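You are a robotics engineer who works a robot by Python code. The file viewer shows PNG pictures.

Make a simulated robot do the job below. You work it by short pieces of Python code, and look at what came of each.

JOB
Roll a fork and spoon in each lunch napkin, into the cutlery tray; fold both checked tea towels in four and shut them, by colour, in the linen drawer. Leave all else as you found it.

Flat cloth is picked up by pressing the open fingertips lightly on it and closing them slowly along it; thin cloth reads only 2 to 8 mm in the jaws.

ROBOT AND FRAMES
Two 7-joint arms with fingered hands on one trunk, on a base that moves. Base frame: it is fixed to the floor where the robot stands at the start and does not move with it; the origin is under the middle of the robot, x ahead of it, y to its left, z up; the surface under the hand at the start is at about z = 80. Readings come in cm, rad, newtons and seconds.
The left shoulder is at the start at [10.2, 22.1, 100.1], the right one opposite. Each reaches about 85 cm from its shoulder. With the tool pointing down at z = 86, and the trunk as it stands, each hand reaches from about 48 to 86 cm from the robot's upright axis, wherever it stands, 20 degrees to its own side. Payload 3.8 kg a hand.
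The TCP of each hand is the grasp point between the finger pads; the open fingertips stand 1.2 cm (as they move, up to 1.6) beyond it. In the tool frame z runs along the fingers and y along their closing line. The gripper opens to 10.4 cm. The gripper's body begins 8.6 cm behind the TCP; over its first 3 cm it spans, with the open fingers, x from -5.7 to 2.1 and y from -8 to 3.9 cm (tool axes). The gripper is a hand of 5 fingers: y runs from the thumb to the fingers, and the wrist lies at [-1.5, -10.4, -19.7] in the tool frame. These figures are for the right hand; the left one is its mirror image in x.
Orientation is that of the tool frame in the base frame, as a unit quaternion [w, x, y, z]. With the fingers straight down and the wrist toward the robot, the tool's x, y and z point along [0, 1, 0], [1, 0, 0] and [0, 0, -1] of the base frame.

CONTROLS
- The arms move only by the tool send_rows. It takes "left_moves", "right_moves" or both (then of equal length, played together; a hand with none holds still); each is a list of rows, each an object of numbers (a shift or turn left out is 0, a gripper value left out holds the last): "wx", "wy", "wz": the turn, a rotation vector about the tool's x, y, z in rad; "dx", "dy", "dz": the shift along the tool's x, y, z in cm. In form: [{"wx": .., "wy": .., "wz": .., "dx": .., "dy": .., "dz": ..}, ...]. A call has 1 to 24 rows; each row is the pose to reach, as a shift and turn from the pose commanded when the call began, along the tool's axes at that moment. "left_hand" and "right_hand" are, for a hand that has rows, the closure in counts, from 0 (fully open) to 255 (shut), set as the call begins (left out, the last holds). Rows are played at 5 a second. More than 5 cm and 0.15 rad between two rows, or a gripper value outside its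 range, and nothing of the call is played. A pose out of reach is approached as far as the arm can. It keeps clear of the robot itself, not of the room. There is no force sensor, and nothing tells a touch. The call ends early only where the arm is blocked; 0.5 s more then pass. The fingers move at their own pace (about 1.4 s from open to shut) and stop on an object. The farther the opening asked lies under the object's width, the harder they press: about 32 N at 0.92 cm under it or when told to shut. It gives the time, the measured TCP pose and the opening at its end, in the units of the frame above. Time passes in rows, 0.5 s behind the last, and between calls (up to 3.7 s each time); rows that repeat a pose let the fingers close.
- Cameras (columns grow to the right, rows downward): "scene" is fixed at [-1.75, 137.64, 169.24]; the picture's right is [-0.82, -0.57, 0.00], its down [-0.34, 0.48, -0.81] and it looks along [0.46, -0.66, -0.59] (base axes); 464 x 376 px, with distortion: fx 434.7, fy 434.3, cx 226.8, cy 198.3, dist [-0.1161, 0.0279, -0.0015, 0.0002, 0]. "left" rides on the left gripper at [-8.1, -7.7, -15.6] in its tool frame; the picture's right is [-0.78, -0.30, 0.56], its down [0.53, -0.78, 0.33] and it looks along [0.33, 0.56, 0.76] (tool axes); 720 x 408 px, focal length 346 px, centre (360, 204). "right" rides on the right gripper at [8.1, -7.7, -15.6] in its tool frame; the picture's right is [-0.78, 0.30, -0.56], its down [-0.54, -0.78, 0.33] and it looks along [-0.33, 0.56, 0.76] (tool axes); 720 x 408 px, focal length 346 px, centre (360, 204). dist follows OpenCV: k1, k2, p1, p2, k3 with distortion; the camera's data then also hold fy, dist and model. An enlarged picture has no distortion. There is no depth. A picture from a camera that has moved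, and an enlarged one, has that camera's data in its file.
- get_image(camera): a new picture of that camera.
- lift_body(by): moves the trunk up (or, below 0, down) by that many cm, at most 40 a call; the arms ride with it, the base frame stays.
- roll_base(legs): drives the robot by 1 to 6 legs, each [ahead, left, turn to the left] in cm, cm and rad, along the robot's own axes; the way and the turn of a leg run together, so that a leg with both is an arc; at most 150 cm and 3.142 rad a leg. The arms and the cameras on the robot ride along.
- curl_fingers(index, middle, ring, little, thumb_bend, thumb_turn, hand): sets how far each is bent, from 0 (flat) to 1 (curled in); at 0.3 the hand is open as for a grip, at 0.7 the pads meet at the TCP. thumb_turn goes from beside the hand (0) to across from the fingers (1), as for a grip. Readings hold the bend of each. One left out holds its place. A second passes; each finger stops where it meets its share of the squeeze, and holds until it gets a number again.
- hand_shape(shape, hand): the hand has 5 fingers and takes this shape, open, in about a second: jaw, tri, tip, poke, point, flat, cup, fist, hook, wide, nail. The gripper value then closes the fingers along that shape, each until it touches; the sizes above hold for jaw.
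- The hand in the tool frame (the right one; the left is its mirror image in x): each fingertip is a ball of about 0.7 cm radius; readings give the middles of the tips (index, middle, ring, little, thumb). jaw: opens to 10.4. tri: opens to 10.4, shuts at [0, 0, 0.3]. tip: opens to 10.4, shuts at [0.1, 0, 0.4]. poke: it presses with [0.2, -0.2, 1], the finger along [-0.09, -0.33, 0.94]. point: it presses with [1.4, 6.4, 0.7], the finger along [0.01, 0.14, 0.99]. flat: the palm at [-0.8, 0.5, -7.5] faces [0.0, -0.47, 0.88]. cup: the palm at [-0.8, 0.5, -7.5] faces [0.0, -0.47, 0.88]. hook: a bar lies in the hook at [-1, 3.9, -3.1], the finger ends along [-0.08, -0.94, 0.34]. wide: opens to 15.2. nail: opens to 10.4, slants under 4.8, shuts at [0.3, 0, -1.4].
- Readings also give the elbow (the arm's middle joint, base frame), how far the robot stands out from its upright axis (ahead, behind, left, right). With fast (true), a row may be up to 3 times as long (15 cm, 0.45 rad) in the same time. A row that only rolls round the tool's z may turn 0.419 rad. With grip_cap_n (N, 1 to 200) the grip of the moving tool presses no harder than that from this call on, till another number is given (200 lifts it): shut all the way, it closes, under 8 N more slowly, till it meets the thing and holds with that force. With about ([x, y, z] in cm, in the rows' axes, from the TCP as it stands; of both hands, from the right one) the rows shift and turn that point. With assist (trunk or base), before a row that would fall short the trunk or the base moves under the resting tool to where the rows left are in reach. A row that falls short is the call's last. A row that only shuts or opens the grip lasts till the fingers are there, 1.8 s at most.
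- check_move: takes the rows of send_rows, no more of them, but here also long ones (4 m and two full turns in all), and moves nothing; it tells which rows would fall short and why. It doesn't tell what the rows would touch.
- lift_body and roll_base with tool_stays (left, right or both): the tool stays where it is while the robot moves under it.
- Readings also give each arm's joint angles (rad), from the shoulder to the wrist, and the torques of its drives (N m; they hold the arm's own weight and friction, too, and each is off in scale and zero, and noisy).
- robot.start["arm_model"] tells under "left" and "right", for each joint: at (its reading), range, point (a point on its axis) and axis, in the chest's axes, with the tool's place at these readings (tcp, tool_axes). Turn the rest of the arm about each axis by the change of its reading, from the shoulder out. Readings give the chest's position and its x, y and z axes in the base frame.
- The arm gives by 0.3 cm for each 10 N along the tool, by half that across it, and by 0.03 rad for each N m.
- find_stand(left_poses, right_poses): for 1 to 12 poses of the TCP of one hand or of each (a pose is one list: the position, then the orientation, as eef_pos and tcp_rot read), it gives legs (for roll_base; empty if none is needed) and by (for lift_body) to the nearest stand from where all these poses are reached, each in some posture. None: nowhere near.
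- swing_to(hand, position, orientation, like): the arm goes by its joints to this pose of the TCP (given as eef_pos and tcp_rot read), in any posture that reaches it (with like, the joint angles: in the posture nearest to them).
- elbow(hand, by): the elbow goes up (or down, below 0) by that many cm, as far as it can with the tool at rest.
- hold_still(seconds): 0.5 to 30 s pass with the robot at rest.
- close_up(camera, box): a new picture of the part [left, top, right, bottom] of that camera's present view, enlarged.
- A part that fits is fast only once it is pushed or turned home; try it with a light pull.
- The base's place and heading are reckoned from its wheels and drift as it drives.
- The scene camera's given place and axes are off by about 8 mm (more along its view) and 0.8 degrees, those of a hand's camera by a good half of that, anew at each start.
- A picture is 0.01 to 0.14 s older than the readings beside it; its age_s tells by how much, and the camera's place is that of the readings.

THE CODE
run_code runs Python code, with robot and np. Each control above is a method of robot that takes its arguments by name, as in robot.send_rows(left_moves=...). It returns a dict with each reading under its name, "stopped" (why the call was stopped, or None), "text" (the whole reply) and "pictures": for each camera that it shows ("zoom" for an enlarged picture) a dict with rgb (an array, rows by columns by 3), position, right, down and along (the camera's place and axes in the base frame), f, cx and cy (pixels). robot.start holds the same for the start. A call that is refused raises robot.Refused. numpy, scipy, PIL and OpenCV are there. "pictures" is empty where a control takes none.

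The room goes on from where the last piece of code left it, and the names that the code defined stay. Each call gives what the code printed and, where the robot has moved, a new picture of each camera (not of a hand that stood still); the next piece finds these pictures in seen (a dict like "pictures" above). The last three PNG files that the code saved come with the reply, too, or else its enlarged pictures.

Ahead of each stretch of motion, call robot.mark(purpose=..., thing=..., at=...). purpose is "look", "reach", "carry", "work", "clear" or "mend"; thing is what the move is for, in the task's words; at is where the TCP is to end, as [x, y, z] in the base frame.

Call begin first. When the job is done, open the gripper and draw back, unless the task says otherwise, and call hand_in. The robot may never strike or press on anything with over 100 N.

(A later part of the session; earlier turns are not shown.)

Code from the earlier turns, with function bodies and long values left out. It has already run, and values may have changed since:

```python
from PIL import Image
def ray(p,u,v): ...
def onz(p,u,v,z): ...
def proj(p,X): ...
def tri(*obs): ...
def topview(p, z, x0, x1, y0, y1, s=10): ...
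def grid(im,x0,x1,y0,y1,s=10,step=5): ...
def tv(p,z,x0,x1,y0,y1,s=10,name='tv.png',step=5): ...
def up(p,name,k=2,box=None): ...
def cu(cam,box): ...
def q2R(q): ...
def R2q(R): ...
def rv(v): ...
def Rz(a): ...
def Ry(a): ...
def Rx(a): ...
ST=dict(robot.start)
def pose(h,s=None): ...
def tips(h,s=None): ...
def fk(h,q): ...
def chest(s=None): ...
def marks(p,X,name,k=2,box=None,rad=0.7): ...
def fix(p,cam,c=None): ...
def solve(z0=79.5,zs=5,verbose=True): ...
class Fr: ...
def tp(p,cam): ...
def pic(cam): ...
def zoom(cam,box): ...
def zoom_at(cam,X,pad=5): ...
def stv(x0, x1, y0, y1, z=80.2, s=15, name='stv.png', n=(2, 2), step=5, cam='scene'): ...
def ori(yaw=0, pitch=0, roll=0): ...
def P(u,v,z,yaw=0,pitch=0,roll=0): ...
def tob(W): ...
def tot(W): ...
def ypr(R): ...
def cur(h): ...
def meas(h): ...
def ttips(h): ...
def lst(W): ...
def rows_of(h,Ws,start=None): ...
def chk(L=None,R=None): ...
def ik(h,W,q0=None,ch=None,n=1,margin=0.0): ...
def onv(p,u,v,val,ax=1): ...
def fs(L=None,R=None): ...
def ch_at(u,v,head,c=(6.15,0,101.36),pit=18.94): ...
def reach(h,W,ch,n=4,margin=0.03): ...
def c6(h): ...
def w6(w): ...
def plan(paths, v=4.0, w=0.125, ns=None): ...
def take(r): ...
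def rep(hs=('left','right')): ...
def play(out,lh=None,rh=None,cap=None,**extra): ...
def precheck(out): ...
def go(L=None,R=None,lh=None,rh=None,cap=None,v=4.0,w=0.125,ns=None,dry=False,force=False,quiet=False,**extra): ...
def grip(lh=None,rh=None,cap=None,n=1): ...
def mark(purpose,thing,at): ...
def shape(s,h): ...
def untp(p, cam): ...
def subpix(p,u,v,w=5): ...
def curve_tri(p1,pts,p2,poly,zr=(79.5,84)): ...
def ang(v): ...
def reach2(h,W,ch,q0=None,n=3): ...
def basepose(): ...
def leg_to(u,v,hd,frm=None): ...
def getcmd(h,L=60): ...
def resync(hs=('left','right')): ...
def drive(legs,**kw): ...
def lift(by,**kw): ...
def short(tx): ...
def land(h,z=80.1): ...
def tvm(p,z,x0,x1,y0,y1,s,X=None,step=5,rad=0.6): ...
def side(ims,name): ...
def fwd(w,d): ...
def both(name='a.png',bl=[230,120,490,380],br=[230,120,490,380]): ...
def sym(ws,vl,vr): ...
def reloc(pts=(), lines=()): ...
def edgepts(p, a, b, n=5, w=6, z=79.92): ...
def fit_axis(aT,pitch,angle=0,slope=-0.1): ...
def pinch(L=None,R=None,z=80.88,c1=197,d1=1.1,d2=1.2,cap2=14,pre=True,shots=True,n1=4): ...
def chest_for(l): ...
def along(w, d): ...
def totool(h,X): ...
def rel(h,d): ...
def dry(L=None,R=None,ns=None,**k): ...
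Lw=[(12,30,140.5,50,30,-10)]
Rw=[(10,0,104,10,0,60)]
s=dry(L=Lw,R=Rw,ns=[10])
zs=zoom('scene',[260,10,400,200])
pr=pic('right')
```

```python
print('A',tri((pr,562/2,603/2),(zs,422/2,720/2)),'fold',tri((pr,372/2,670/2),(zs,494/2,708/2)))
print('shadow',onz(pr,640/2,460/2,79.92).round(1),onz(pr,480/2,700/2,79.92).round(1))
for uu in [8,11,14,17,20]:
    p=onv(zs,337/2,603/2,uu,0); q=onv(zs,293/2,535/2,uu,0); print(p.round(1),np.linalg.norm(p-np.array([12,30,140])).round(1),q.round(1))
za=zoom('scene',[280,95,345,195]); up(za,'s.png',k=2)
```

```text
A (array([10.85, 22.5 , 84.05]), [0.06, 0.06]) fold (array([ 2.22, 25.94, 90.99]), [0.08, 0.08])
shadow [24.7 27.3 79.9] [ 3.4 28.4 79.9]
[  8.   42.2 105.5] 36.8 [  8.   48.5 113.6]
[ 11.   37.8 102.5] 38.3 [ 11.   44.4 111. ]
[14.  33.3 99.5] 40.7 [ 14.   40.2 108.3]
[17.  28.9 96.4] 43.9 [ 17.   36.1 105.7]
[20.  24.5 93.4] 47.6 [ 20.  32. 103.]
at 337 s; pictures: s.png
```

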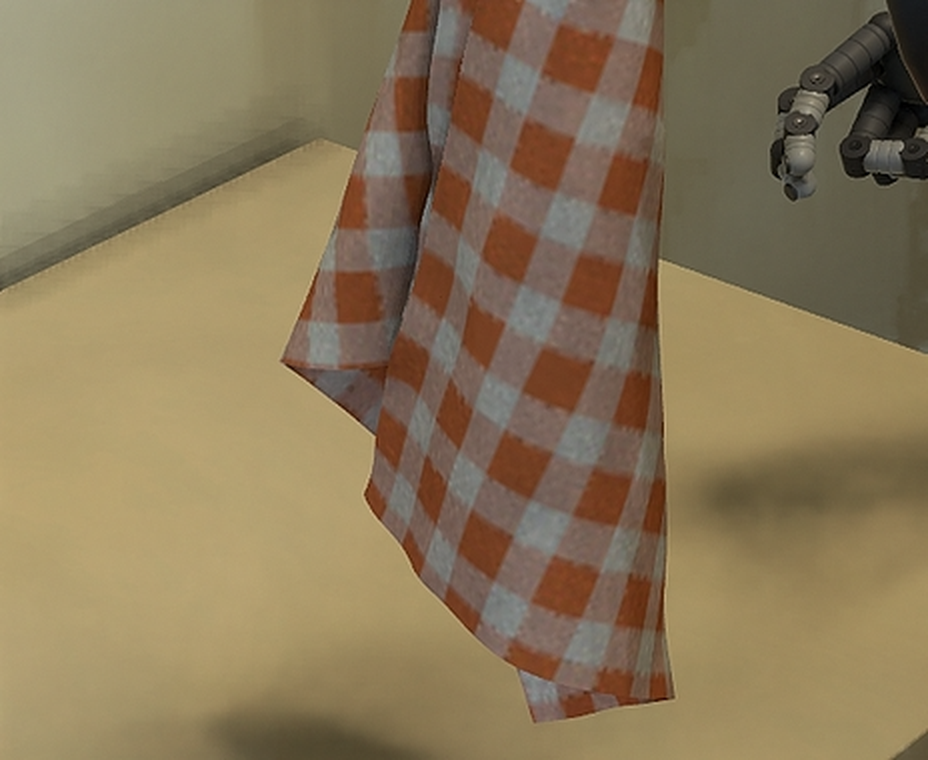

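```python
zr=zoom('right',[200,215,340,345]); zs2=zoom('scene',[318,165,348,192])
side([Image.fromarray(zr['rgb']).resize((1080,612),Image.LANCZOS),Image.fromarray(zs2['rgb']).resize((747,612),Image.LANCZOS)],'c.png')
print(zr['rgb'].shape,zs2['rgb'].shape)
```

```text
(408, 720, 3) (380, 464, 3)
at 337 s; pictures: c.png
```

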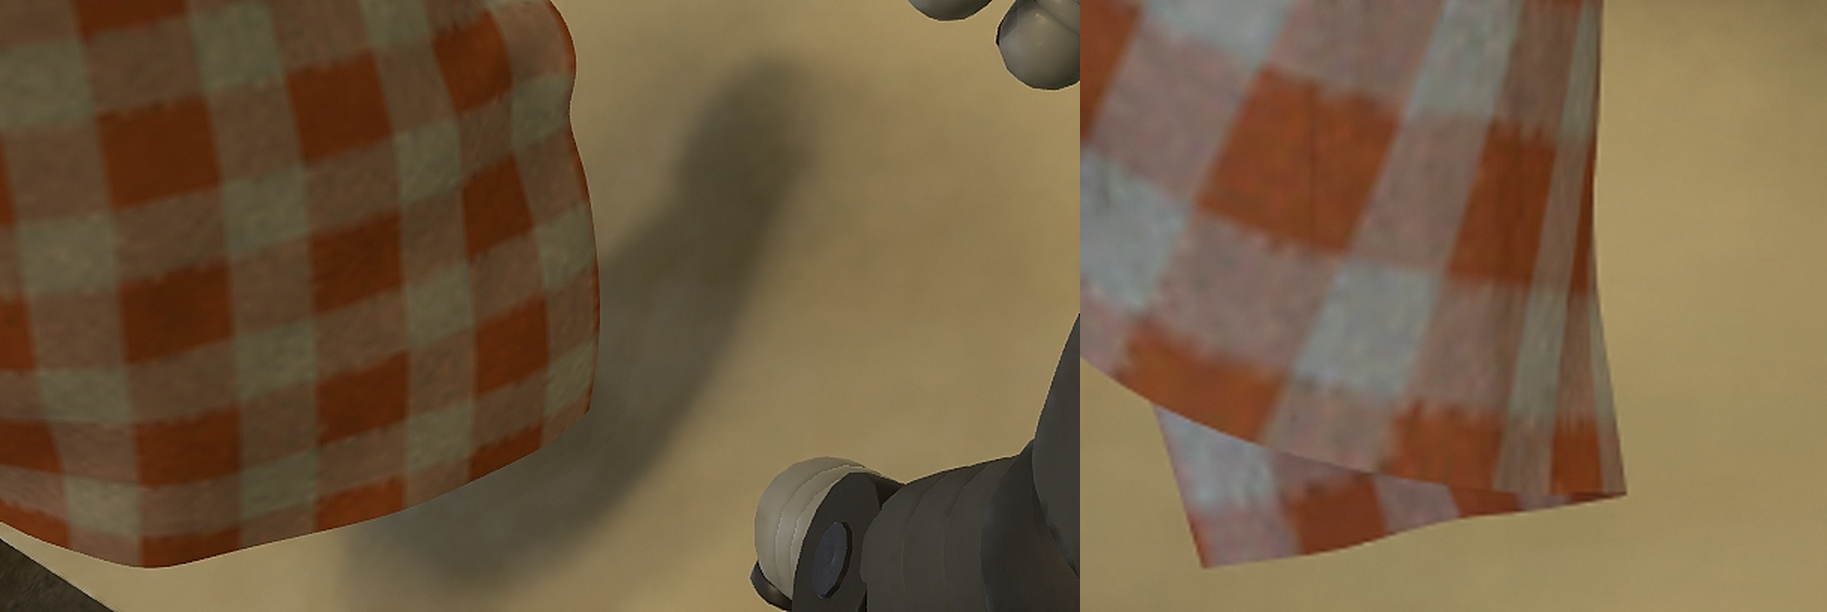

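```python
k=747/464
for a,b,c,d in [(589,410,1204,568),(540,452,1303,553),(470,482,1388,535),(548,385,1280,490),(596,365,1190,510)]:
    print(tri((zr,a/1.5,b/1.5),(zs2,(c-1080)/k,d/k)))
g=(10.3,22.9,86.5,65,0,75)
print(along(g,-7))
print(dry(R=[(16,10,93,50,0,70),along(g,-7),g],ns=[4,3,3]))
```

```text
(array([10.75, 22.57, 84.01]), [0.05, 0.05])
(array([ 9.11, 22.45, 84.98]), [0.1, 0.1])
(array([ 7.52, 22.83, 86.25]), [0.09, 0.09])
(array([10.19, 22.33, 85.9 ]), [0.36, 0.36])
(array([11.55, 22.33, 84.8 ]), [0.22, 0.22])
(np.float64(16.427982686459153), np.float64(20.042474744262854), np.float64(88.31173331571765), 65, 0, 75)
12 rows every row is in reach
at 337 s; pictures: scene
```

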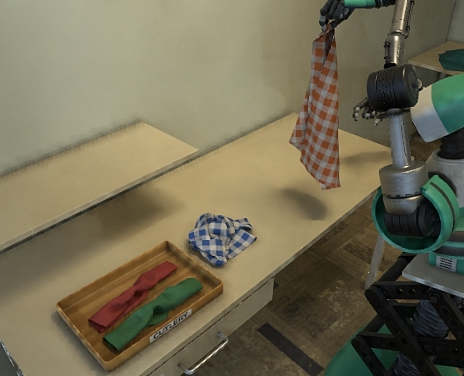

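```python
g=(10.7,22.6,86.3,75,0,78)
Rw=[(18,13,90,60,0,74),along(g,-6.5),g]
s=dry(R=Rw,ns=[7,3,3]); print(s)
mark('reach','lowest corner of the orange tea towel',g[:3])
if 'every row' in s:
    go(R=Rw,ns=[7,3,3],rh=125)
    zr=zoom('right',[240,160,440,360]); zs2=zoom('scene',[305,155,355,200])
    side([Image.fromarray(zr['rgb']),Image.fromarray(zs2['rgb'])],'c.png')
```

```text
14 rows right hand would fall short: row 9, 10, 11, 12 (row 9: joint 6 at its end (1 is at the shoulder); short by 1.8 cm and 0.07 rad; another posture of the arm reaches the last pose; with assist the robot looks for a place from which the rows are in reach)
at 337 s; pictures: scene
```

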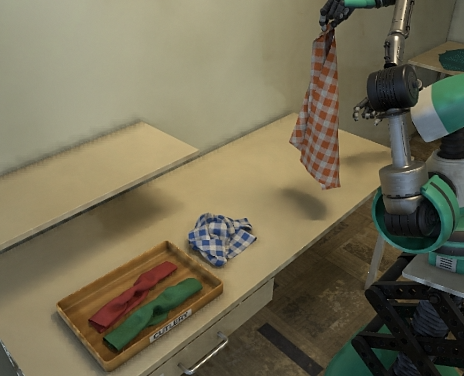

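```python
g=(10.6,22.6,86.3,64,0,76)
Rw=[(17,12,90.5,52,0,72),(16.5,21,87.2,63,0,76),g]
s=dry(R=Rw,ns=[7,3,3]); print(s)
if 'every row' in s:
    go(R=Rw,ns=[7,3,3],rh=125)
    zr=zoom('right',[240,160,440,360]); zs2=zoom('scene',[305,155,355,200])
    side([Image.fromarray(zr['rgb']),Image.fromarray(zs2['rgb'])],'c.png')
```

```text
13 rows every row is in reach
right at [10.44 22.49 86.27] [63.8 -0.1 76.1] err [-0.16 -0.11 -0.03] w 5.24 tipz [87.   85.28 85.18 84.25 86.23] elbow [-6. -8. 95.]
at 340 s; pictures: scene, right, c.png
```

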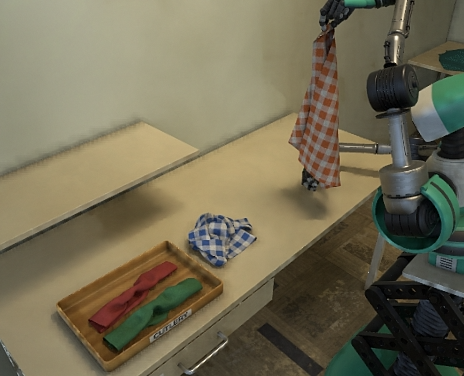

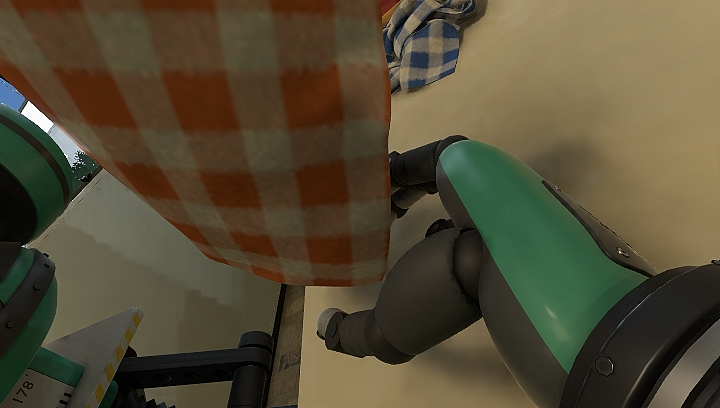

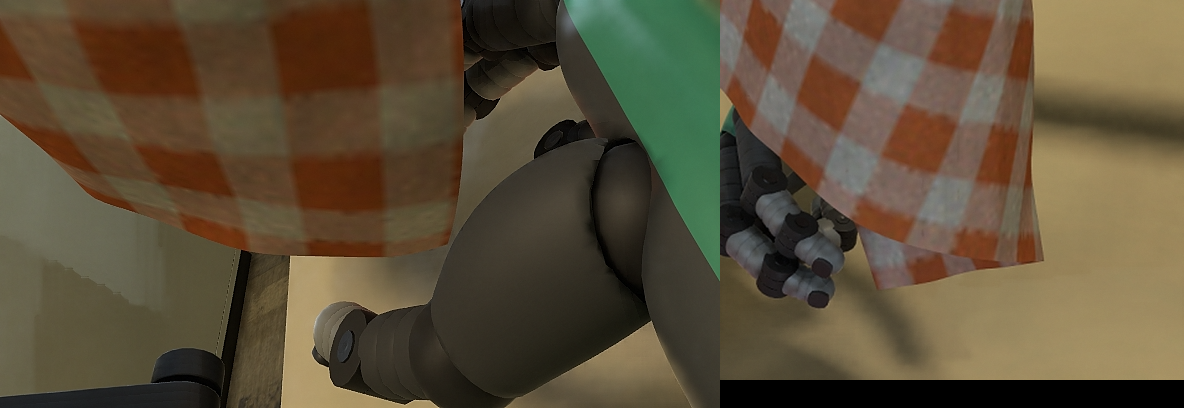

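```python
go(R=[g],rh=255,cap=14,ns=[6],quiet=True)
print(ST['right_fingertips'])
Lw=[(13,32,135,35,35,-5),(14,35,126,15,35,5),(14,36,118,0,30,10)]
Rw=[(12,13,94,48,3,62),(13,-3,106,22,8,35),(14,-16.5,118,0,10,10)]
s=dry(L=Lw,R=Rw,ns=[5,6,7]); print(s)
mark('work','open out the orange tea towel',(14,-16.5,118))
if 'every row' in s: go(L=Lw,R=Rw,ns=[5,6,7])
```

```text
[[1.13, 0.26, 0.42], [-0.9, 0.02, 0.5], [-2.4, -0.66, -6.45], [-3.7, -0.56, -6.88], [0.02, -0.83, 0.44]]
18 rows every row is in reach
left at [ 14.05  35.96 117.99] [ 0.2 30.1 10. ] err [ 0.05 -0.04 -0.01] w 0.02 tipz [117.62 117.96 123.65 124.3  117.15] elbow [-13.  66. 126.]
right at [ 14.07 -16.45 117.92] [ 0.   9.7 10.2] err [ 0.07  0.05 -0.08] w 0.0 tipz [117.75 117.46 123.8  124.   117.38] elbow [-21. -24. 110.]
at 349 s; pictures: scene, right, left
```

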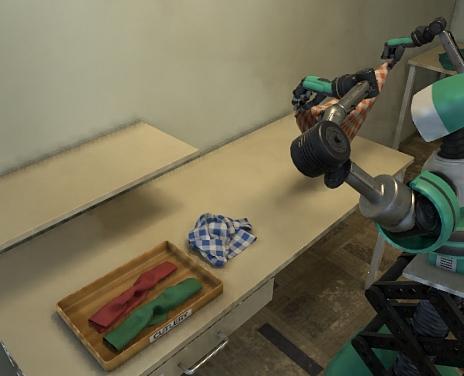

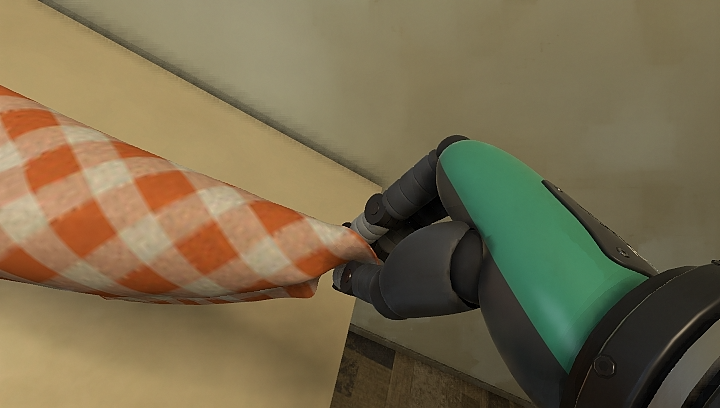

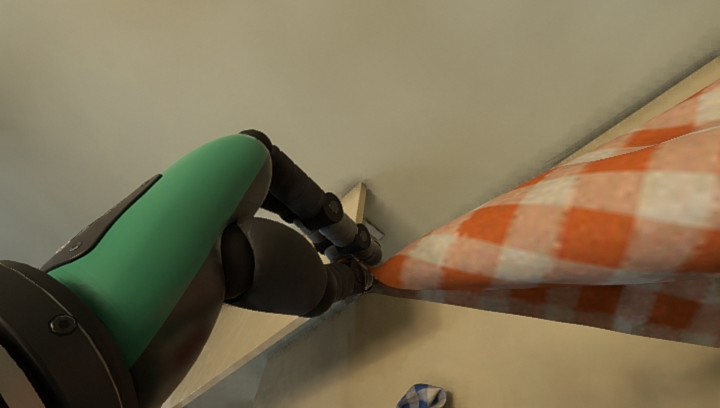

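```python
zs=zoom('scene',[270,40,410,190]); up(zs,'s.png',k=3)
pl=pic('left');pr=pic('right')
side([Image.fromarray(pl['rgb']),Image.fromarray(pr['rgb'])],'a.png')
```

```text
at 353 s; pictures: s.png, a.png
```

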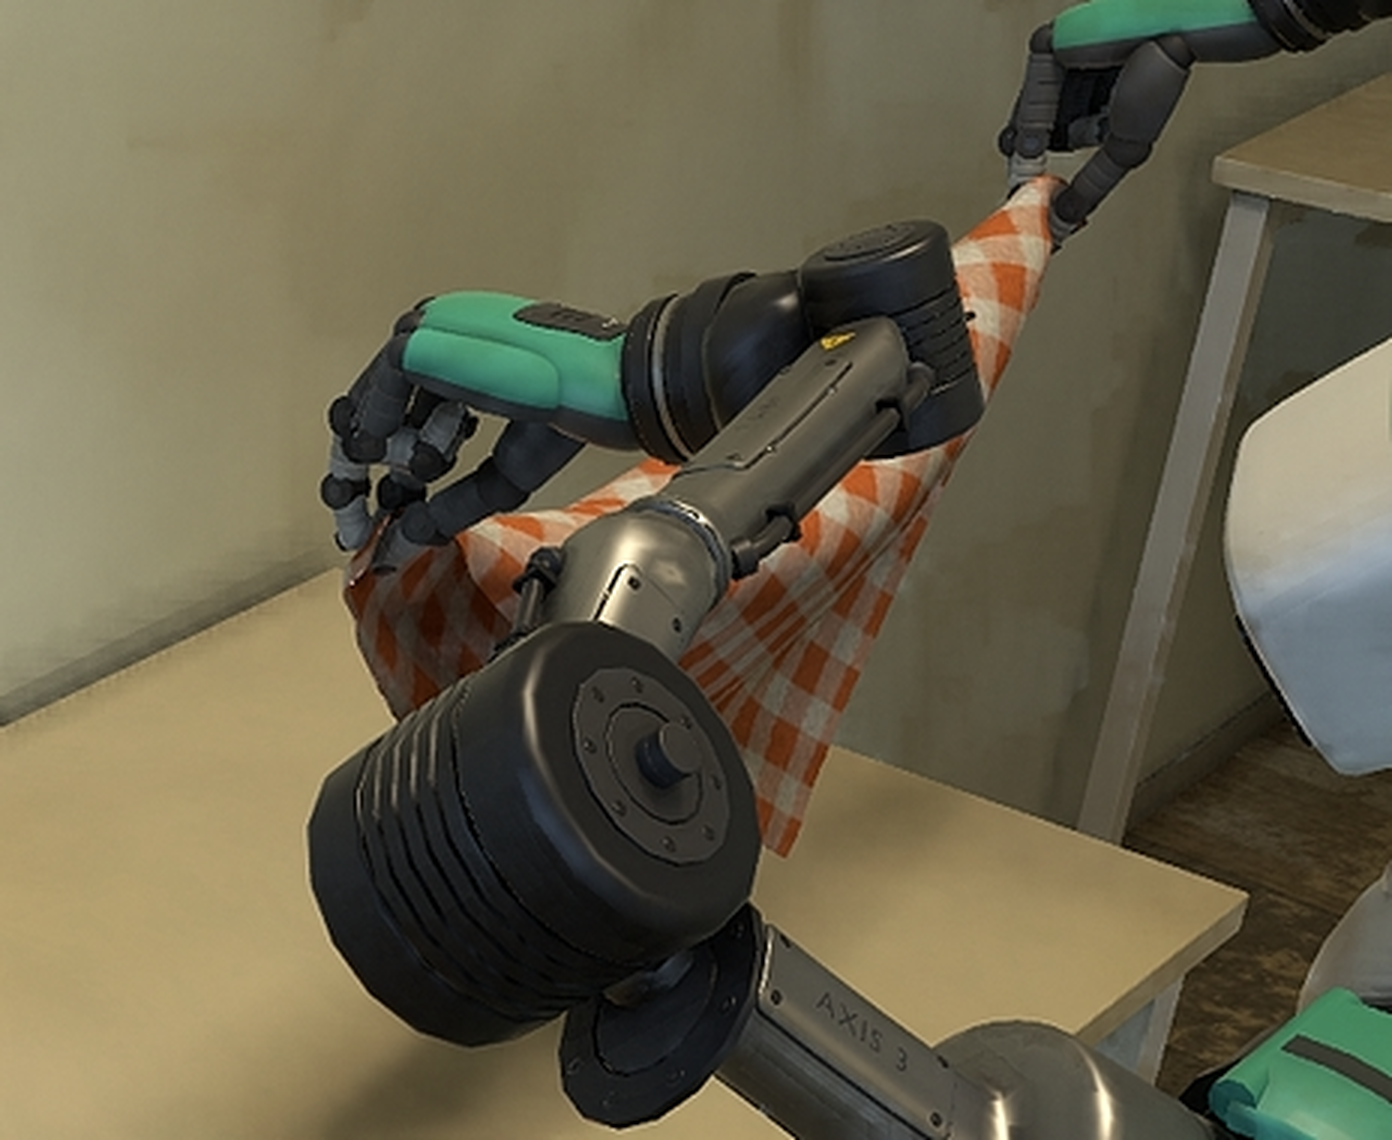

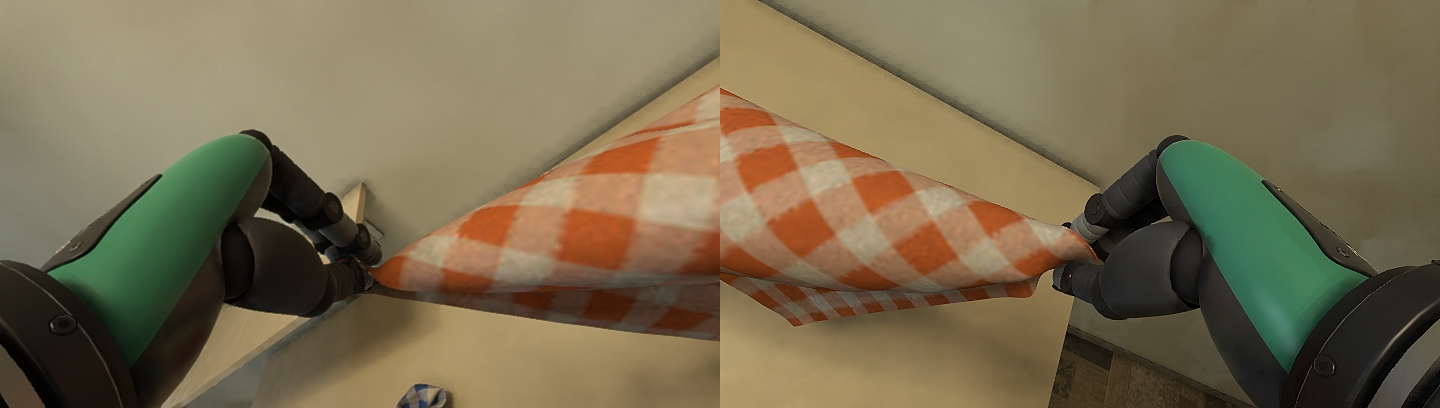

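```python
print(tri((pr,73,325),(zs,785/3,858/3)))
Lw=[(13,36,110.5,0,28,10),(24,36,101,0,26,5),(36,36,90,0,25,0)]
Rw=[(13,-16.5,110.5,0,10,10),(24,-16.5,101,0,15,5),(36,-16.5,88,0,20,0)]
s=dry(L=Lw,R=Rw,ns=[3,5,5]); print(s)
mark('work','lay out the corner of the orange tea towel',(36,-16.5,88))
if 'every row' in s: go(L=Lw,R=Rw,ns=[3,5,5])
```

```text
(array([12.39,  0.72, 90.  ]), [0.08, 0.08])
13 rows every row is in reach
left at [36.05 35.88 89.94] [-0.2 24.8 -0.1] err [ 0.05 -0.12 -0.06] w 0.02 tipz [89.67 89.8  95.62 96.13 89.23] elbow [ -3.  61. 113.]
right at [ 36.32 -16.63  87.91] [-0.1 19.6 -0. ] err [ 0.32 -0.13 -0.09] w 0.0 tipz [87.6  87.6  93.98 94.35 87.24] elbow [-13. -20. 102.]
at 357 s; pictures: scene, right, left
```

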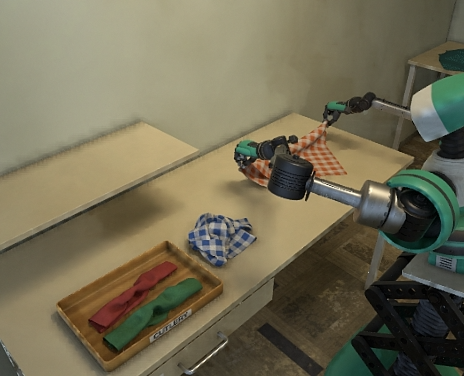

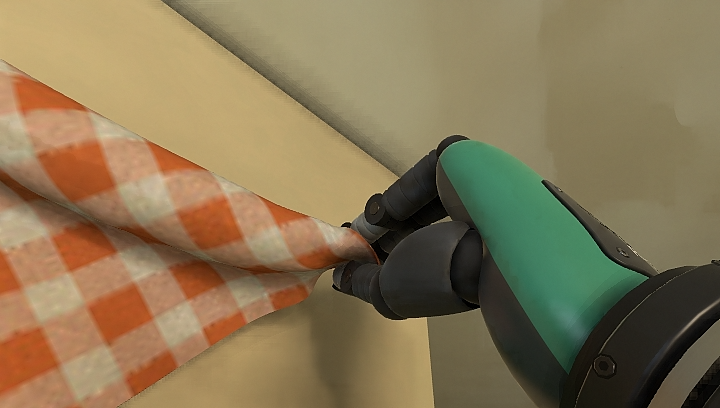

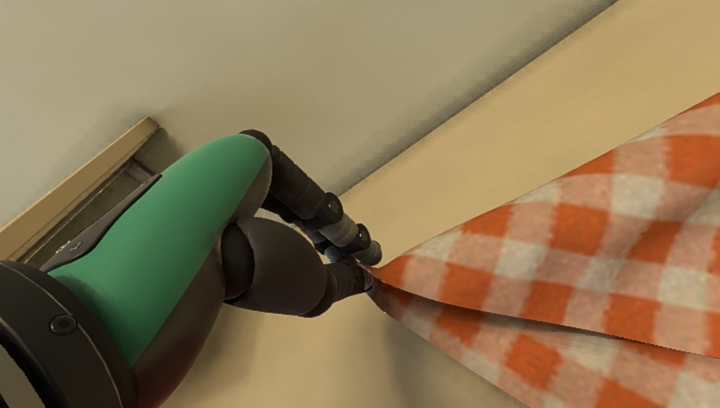

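```python
zs=zoom('scene',[300,135,360,190]); up(zs,'s.png',k=2)
im=tvm(zs,80.1,6,32,-14,16,24); im.save('t.png')
```

```text
at 357 s; pictures: s.png, t.png
```

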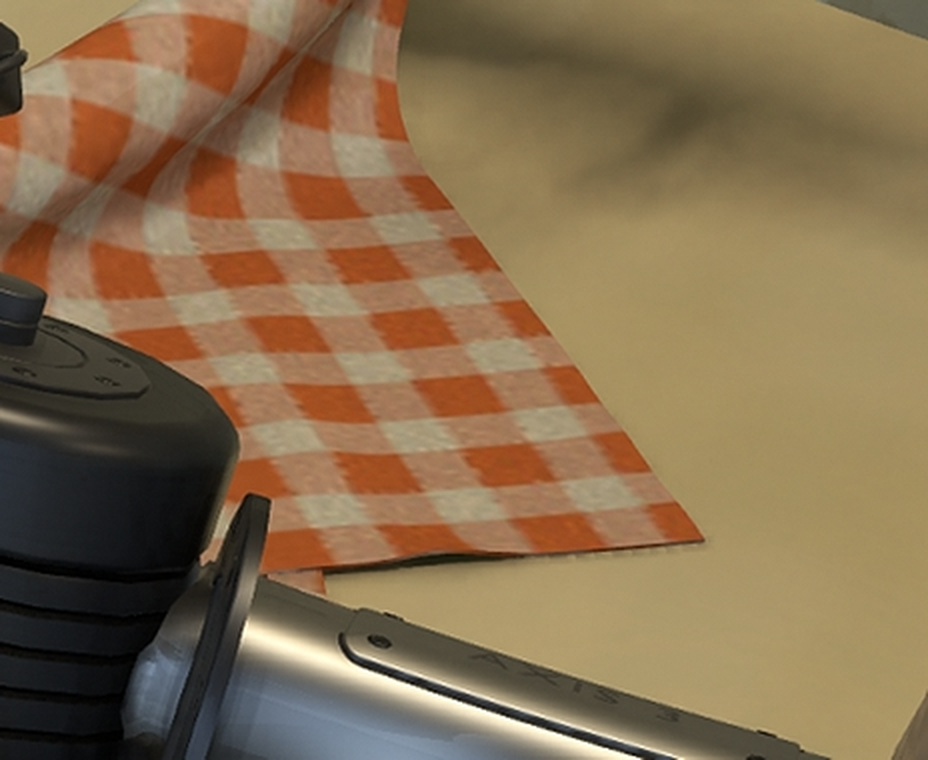

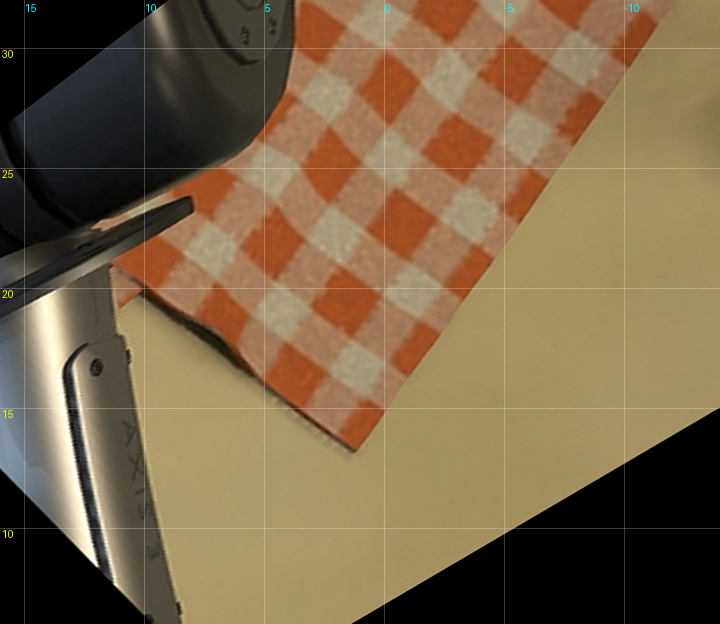

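```python
import dis,io
def src_hint(f):
    s=io.StringIO(); dis.dis(f,file=s); 
    return [l.split(None,2)[-1] if l.strip() else '' for l in s.getvalue().split('\n')]
s=io.StringIO(); dis.dis(pinch,file=s)
import re
print(' '.join(re.findall(r'\(([^()]*)\)\s*$',s.getvalue(),flags=re.M))[:2500])
Rw=[(36,-16.5,86,0,20,0),(30,-13,91,15,12,0),(16.2,1.2,88,54,0.5,0),(15.9,1.7,83.5,54,0.5,0)]
s=dry(R=Rw,ns=[3,2,6,2]); print(s)
mark('reach','second corner of the orange tea towel',(15.9,1.7,81))
if 'every row' in s:
    go(R=Rw,ns=[3,2,6,2],rh=148)
    pr=pic('right'); tvm(pr,80.1,6,32,-14,16,24,X=land('right')).save('t.png')
```

```text
hs 'L' L 'R' R k x to L5 k, x x to L4 to L2 k w6 + NULL x to L2 x k hs hs <code object at at 0x7f7be83c3eb0, file "code94", line 5> closure defaults at hs <code object <lambda> at 0x7f7be8432890, file "code94", line 10> closure hk pre to L7 go + NULL at 0 'v' 0.9 go + NULL at d1 0.3 hk c1 7 n1 shots to L8 both + NULL 'a.png' go + NULL at d2 0.3 hk 255 cap2 4 shots to L9 both + NULL 'b.png' hs to L11 k print + NULL ST HN k '_fingertips' + to L10 None x k o hs items + NULL|self to L2 k, w fwd + NULL w, d a, a 4 dp += a o, k to L1 o hs k to L5 k, k 'L' to L3 'lh' to L4 'rh' c to L2 k k
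15 rows every row is in reach
right at [15.98  1.8  83.69] [54.   0.6  0. ] err [0.08 0.1  0.19] w 4.36 tipz [83.32 83.33 89.32 89.86 83.29] elbow [-19. -23. 103.]
at 361 s; pictures: scene, right, t.png
```

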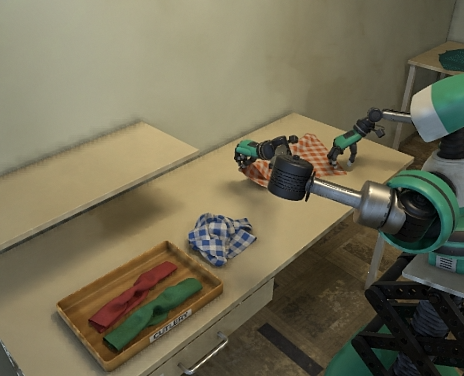

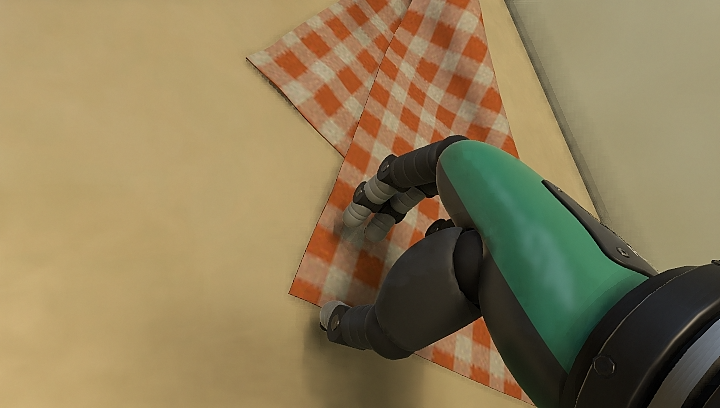

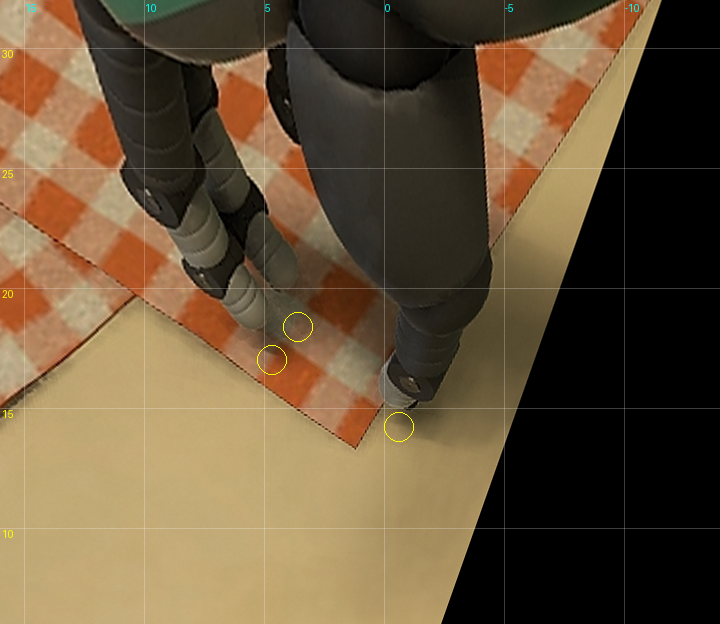

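```python
def pinch2(L=None,R=None,c1=197,d1=1.1,d2=1.2,cap2=14,n1=4,pre=True):
    hs={k:w for k,w in (('L',L),('R',R)) if w is not None}
    def at(d,a=0):
        o={}
        for k,w in hs.items():
            y=np.radians(w[3]); o[k]=[(w[0]+d*np.cos(y),w[1]+d*np.sin(y),w[2],w[3],w[4]+a,w[5])]
        return o
    hk=lambda c:{('lh' if k=='L' else 'rh'):c for k in hs}
    if pre: go(**at(0),v=0.9)
    go(**at(d1,0.3),**hk(c1),cap=7,ns=[n1],quiet=True)
    go(**at(d2,0.3),**hk(255),cap=cap2,ns=[4])
    for k in hs: print(ST[('left' if k=='L' else 'right')+'_fingertips'])
pinch2(R=(15.85,1.65,80.85,54,0.5,0))
zr=zoom('right',[240,160,440,360]); up(zr,'a.png',k=1)
```

```text
right at [15.96  1.81 81.37] [53.9  0.7 -0.1] err [0.11 0.16 0.52] w 4.45 tipz [81.   81.01 87.01 87.55 80.97] elbow [-18. -22. 102.]
right at [16.63  2.56 81.23] [54.1  1.  -0.2] err [ 0.08 -0.07  0.38] w 0.98 tipz [80.99 81.06 87.73 88.39 81.21] elbow [-18. -22. 102.]
[[0.77, 0.87, 0.25], [-0.9, 0.75, 0.19], [-2.49, -0.49, -6.5], [-3.68, -0.64, -7.16], [0.25, -0.45, 0.01]]
at 364 s; pictures: scene, right, a.png
```

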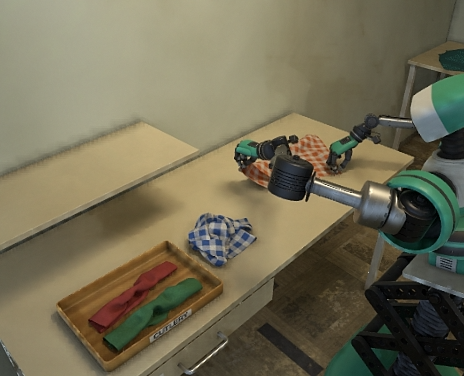

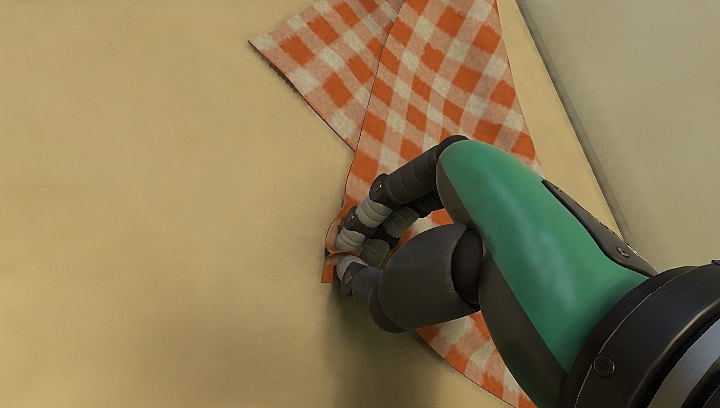

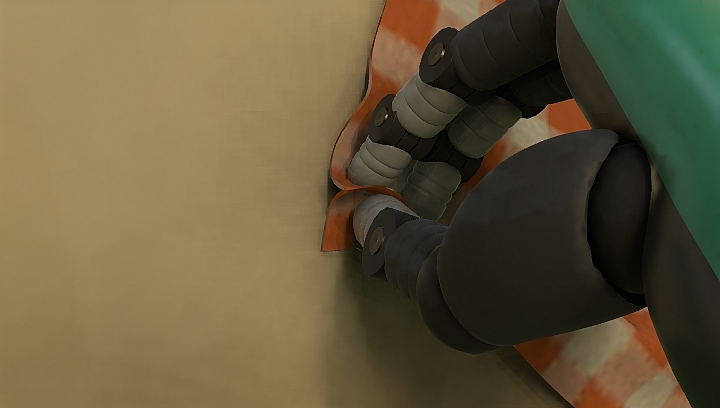

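```python
def pair(c0,sig,s,z,half,pl=25,rl=0,yr=0,rr=0,pr_=0,yl=0,dzr=0):
    d=np.array([np.cos(np.radians(sig)),np.sin(np.radians(sig))]); e=np.array([d[1],-d[0]])
    c=np.array(c0)+s*e; a=c+half*d; b=c-half*d
    return (a[0],a[1],z,sig-90+yl,pl,rl),(b[0],b[1],z+dzr,sig+yr,pr_,rr)
c0=(19,13); sig=58
a1,b1=pair(c0,sig,-2,120,20.0,pl=30,pr_=15)
Lw=[(35,35,98,-10,26,0),a1]; Rw=[(15,1.5,93,55,5,0),b1]
print(a1,b1)
s=dry(L=Lw,R=Rw,ns=[5,8]); print(s)
ch=ch_at(-36.4,26.6,0,(3.7,0,109.25),12.4)
for s_,z,kw in [(20,97,dict(pl=40,pr_=10)),(1.5,83,dict(pl=30,rr=-30)),(1.5,83,dict(pl=30,rr=-15))]:
    a,b=pair(c0,sig,s_,z,20.5,**kw); print(reach2('left',P(*a),ch),reach2('right',P(*b),ch))
mark('work','spread the orange tea towel',a1[:3])
if 'every row' in s: go(L=Lw,R=Rw,ns=[5,8])
```

```text
(np.float64(27.902289092351246), np.float64(31.02080045159493), 120, -32, 30, 0) (np.float64(6.705518523023052), np.float64(-2.9011233946621093), 120, 58, 15, 0)
13 rows every row is in reach
0.0 0.0
0.0 0.0
0.0 0.0
left at [ 27.68  31.05 120.08] [-32.1  30.   -0.1] err [-0.22  0.03  0.08] w 0.02 tipz [119.82 119.99 125.45 125.93 119.31] elbow [-10.  65. 123.]
right at [  6.76  -2.72 120.03] [57.9 14.8  0.2] err [0.05 0.18 0.03] w 0.37 tipz [119.91 119.95 126.18 126.78 119.89] elbow [-19. -23. 110.]
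at 367 s; pictures: scene, right, left
```

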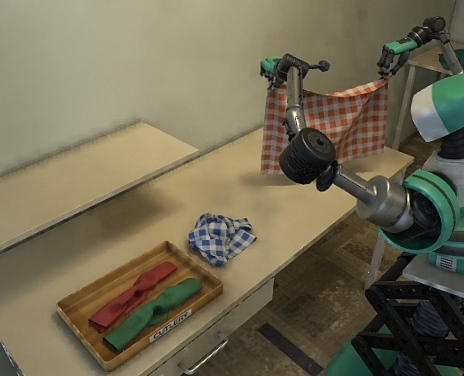

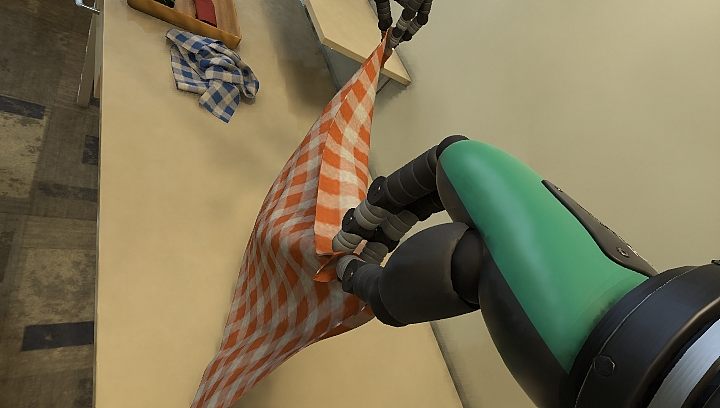

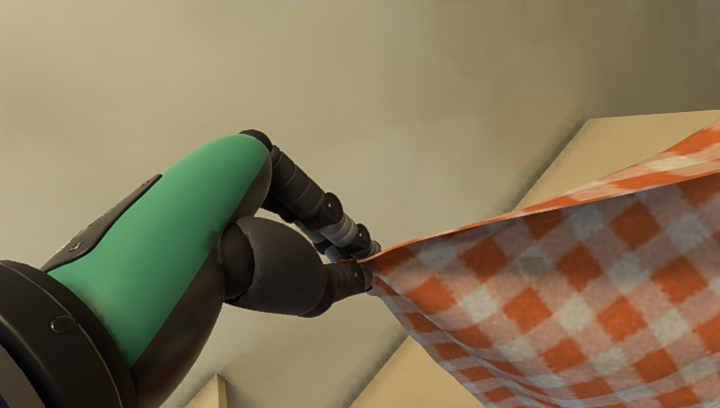

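```python
zs=zoom('scene',[245,40,415,190]); up(zs,'s.png',k=3)
pr=pic('right'); up(pr,'a.png',k=2)
```

```text
at 370 s; pictures: s.png, a.png
```

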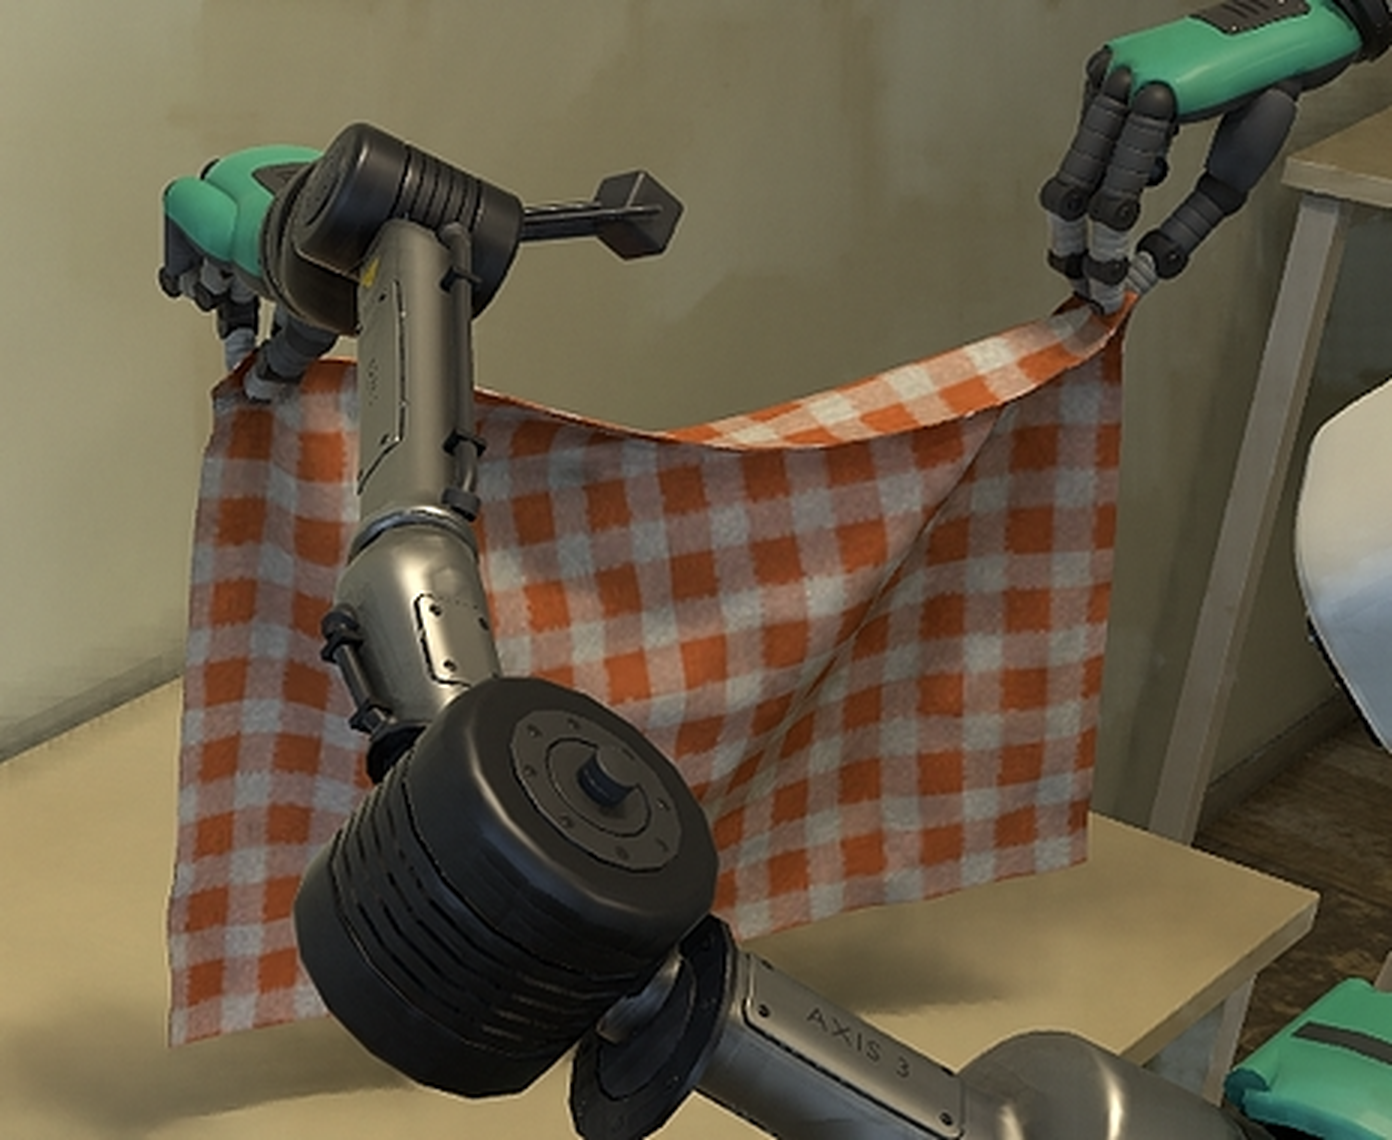

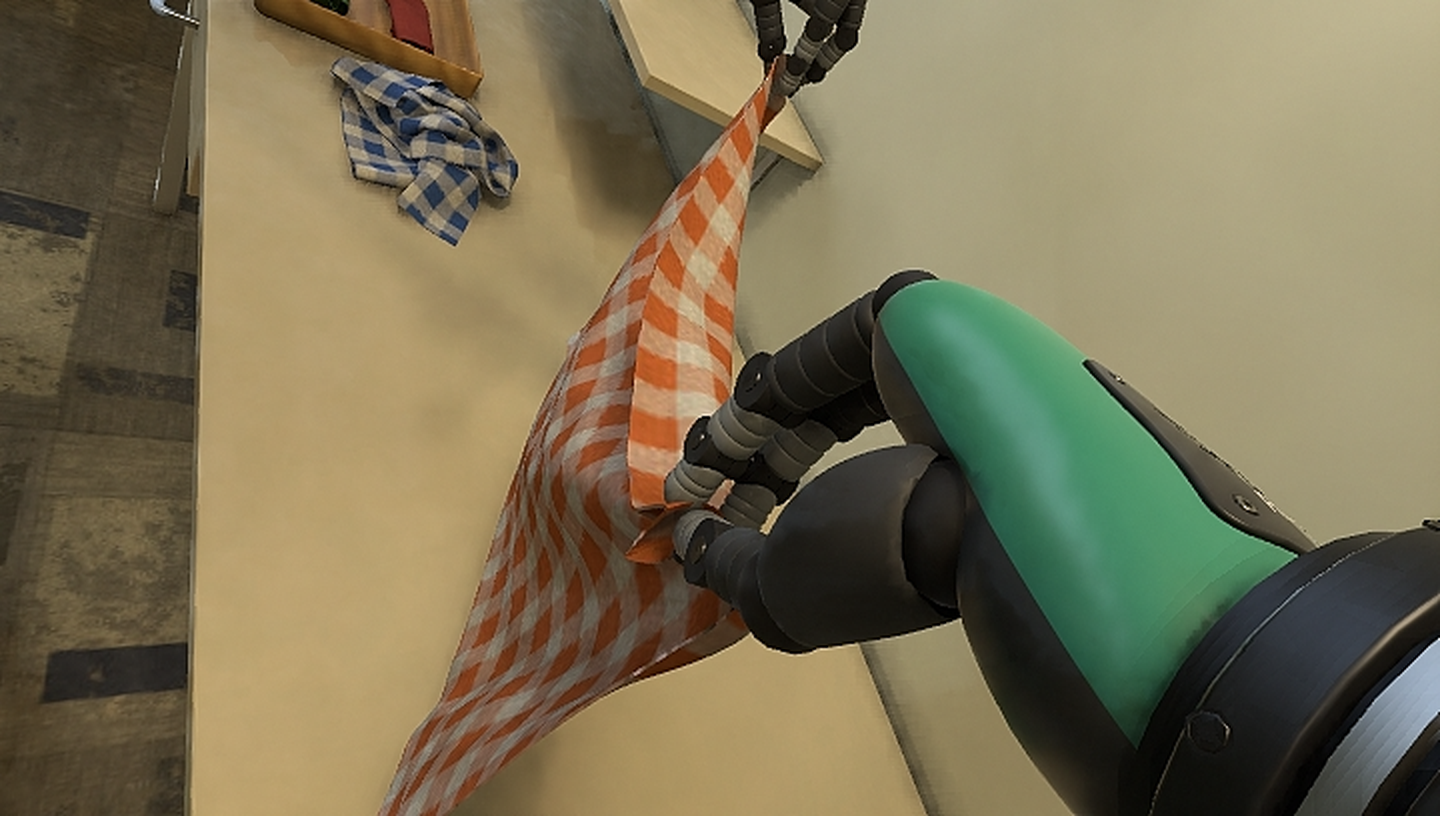

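```python
def onplane(p,x,y,X0,n):
    a=onz(p,x,y,70.0); b=onz(p,x,y,100.0); t=np.dot(np.array(X0)-a,n)/np.dot(b-a,n); return a+t*(b-a)
d=np.array([np.cos(np.radians(sig)),np.sin(np.radians(sig)),0]); e=np.array([d[1],-d[0],0]); C0=np.array([*c0,0])
def ds(X): X=np.array(X); return np.array([(X-C0)@d,(X-C0)@e,X[2]]).round(1)
M=tri((zs,170/3,1046/3),(pr,570/2,343/2)); print(M,ds(M[0]))
for nm,x,y in [('M',170,1046),('A',1087,862),('sag',740,447),('Ztip',245,360),('Ntip',1135,297)]:
    print(nm,ds(onplane(zs,x/3,y/3,C0-2*e,e)))
print(ds(c6('left')[:3]),ds(c6('right')[:3]))
print(tri((zs,760/3,449/3),(pr,640/2,320/2)))
```

```text
(array([29.78, 33.01, 85.5 ]), [0.13, 0.13]) [22.7 -1.5 85.5]
M [22.9 -2.  86. ]
A [-25.2  -2.   89.8]
sag [ -2.6  -2.  114. ]
Ztip [ 21.   -2.  120.2]
Ntip [-20.9  -2.  119.3]
[ 20.  -2. 120.] [-20.  -2. 120.]
(array([ 14.32,  11.72, 113.43]), [0.98, 0.98])
at 370 s; pictures: none, as the robot has not moved
```

```python
W=[pair(c0,sig,-2.5,116,21.15,pl=30,pr_=12),pair(c0,sig,5,110.5,21.15,pl=30,pr_=10),pair(c0,sig,13,103.5,21.15,pl=32,pr_=8),pair(c0,sig,20,97,21.15,pl=35,pr_=5)]
Lw=[w[0] for w in W]; Rw=[w[1] for w in W]
s=dry(L=Lw,R=Rw,ns=[3,4,4,4]); print(s)
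mark('work','fold the orange tea towel in half',Lw[-1][:3])
if 'every row' in s: go(L=Lw,R=Rw,ns=[3,4,4,4])
zs=zoom('scene',[245,80,415,210]); up(zs,'s.png',k=3)
```

```text
15 rows left hand would fall short: row 15 (row 15: the arm is stretched; short by 0.3 cm and 0.0 rad; the last pose is in reach with the trunk moved by -5.0 cm; with assist the robot looks for a place from which the rows are in reach)
at 370 s; pictures: scene, s.png
```

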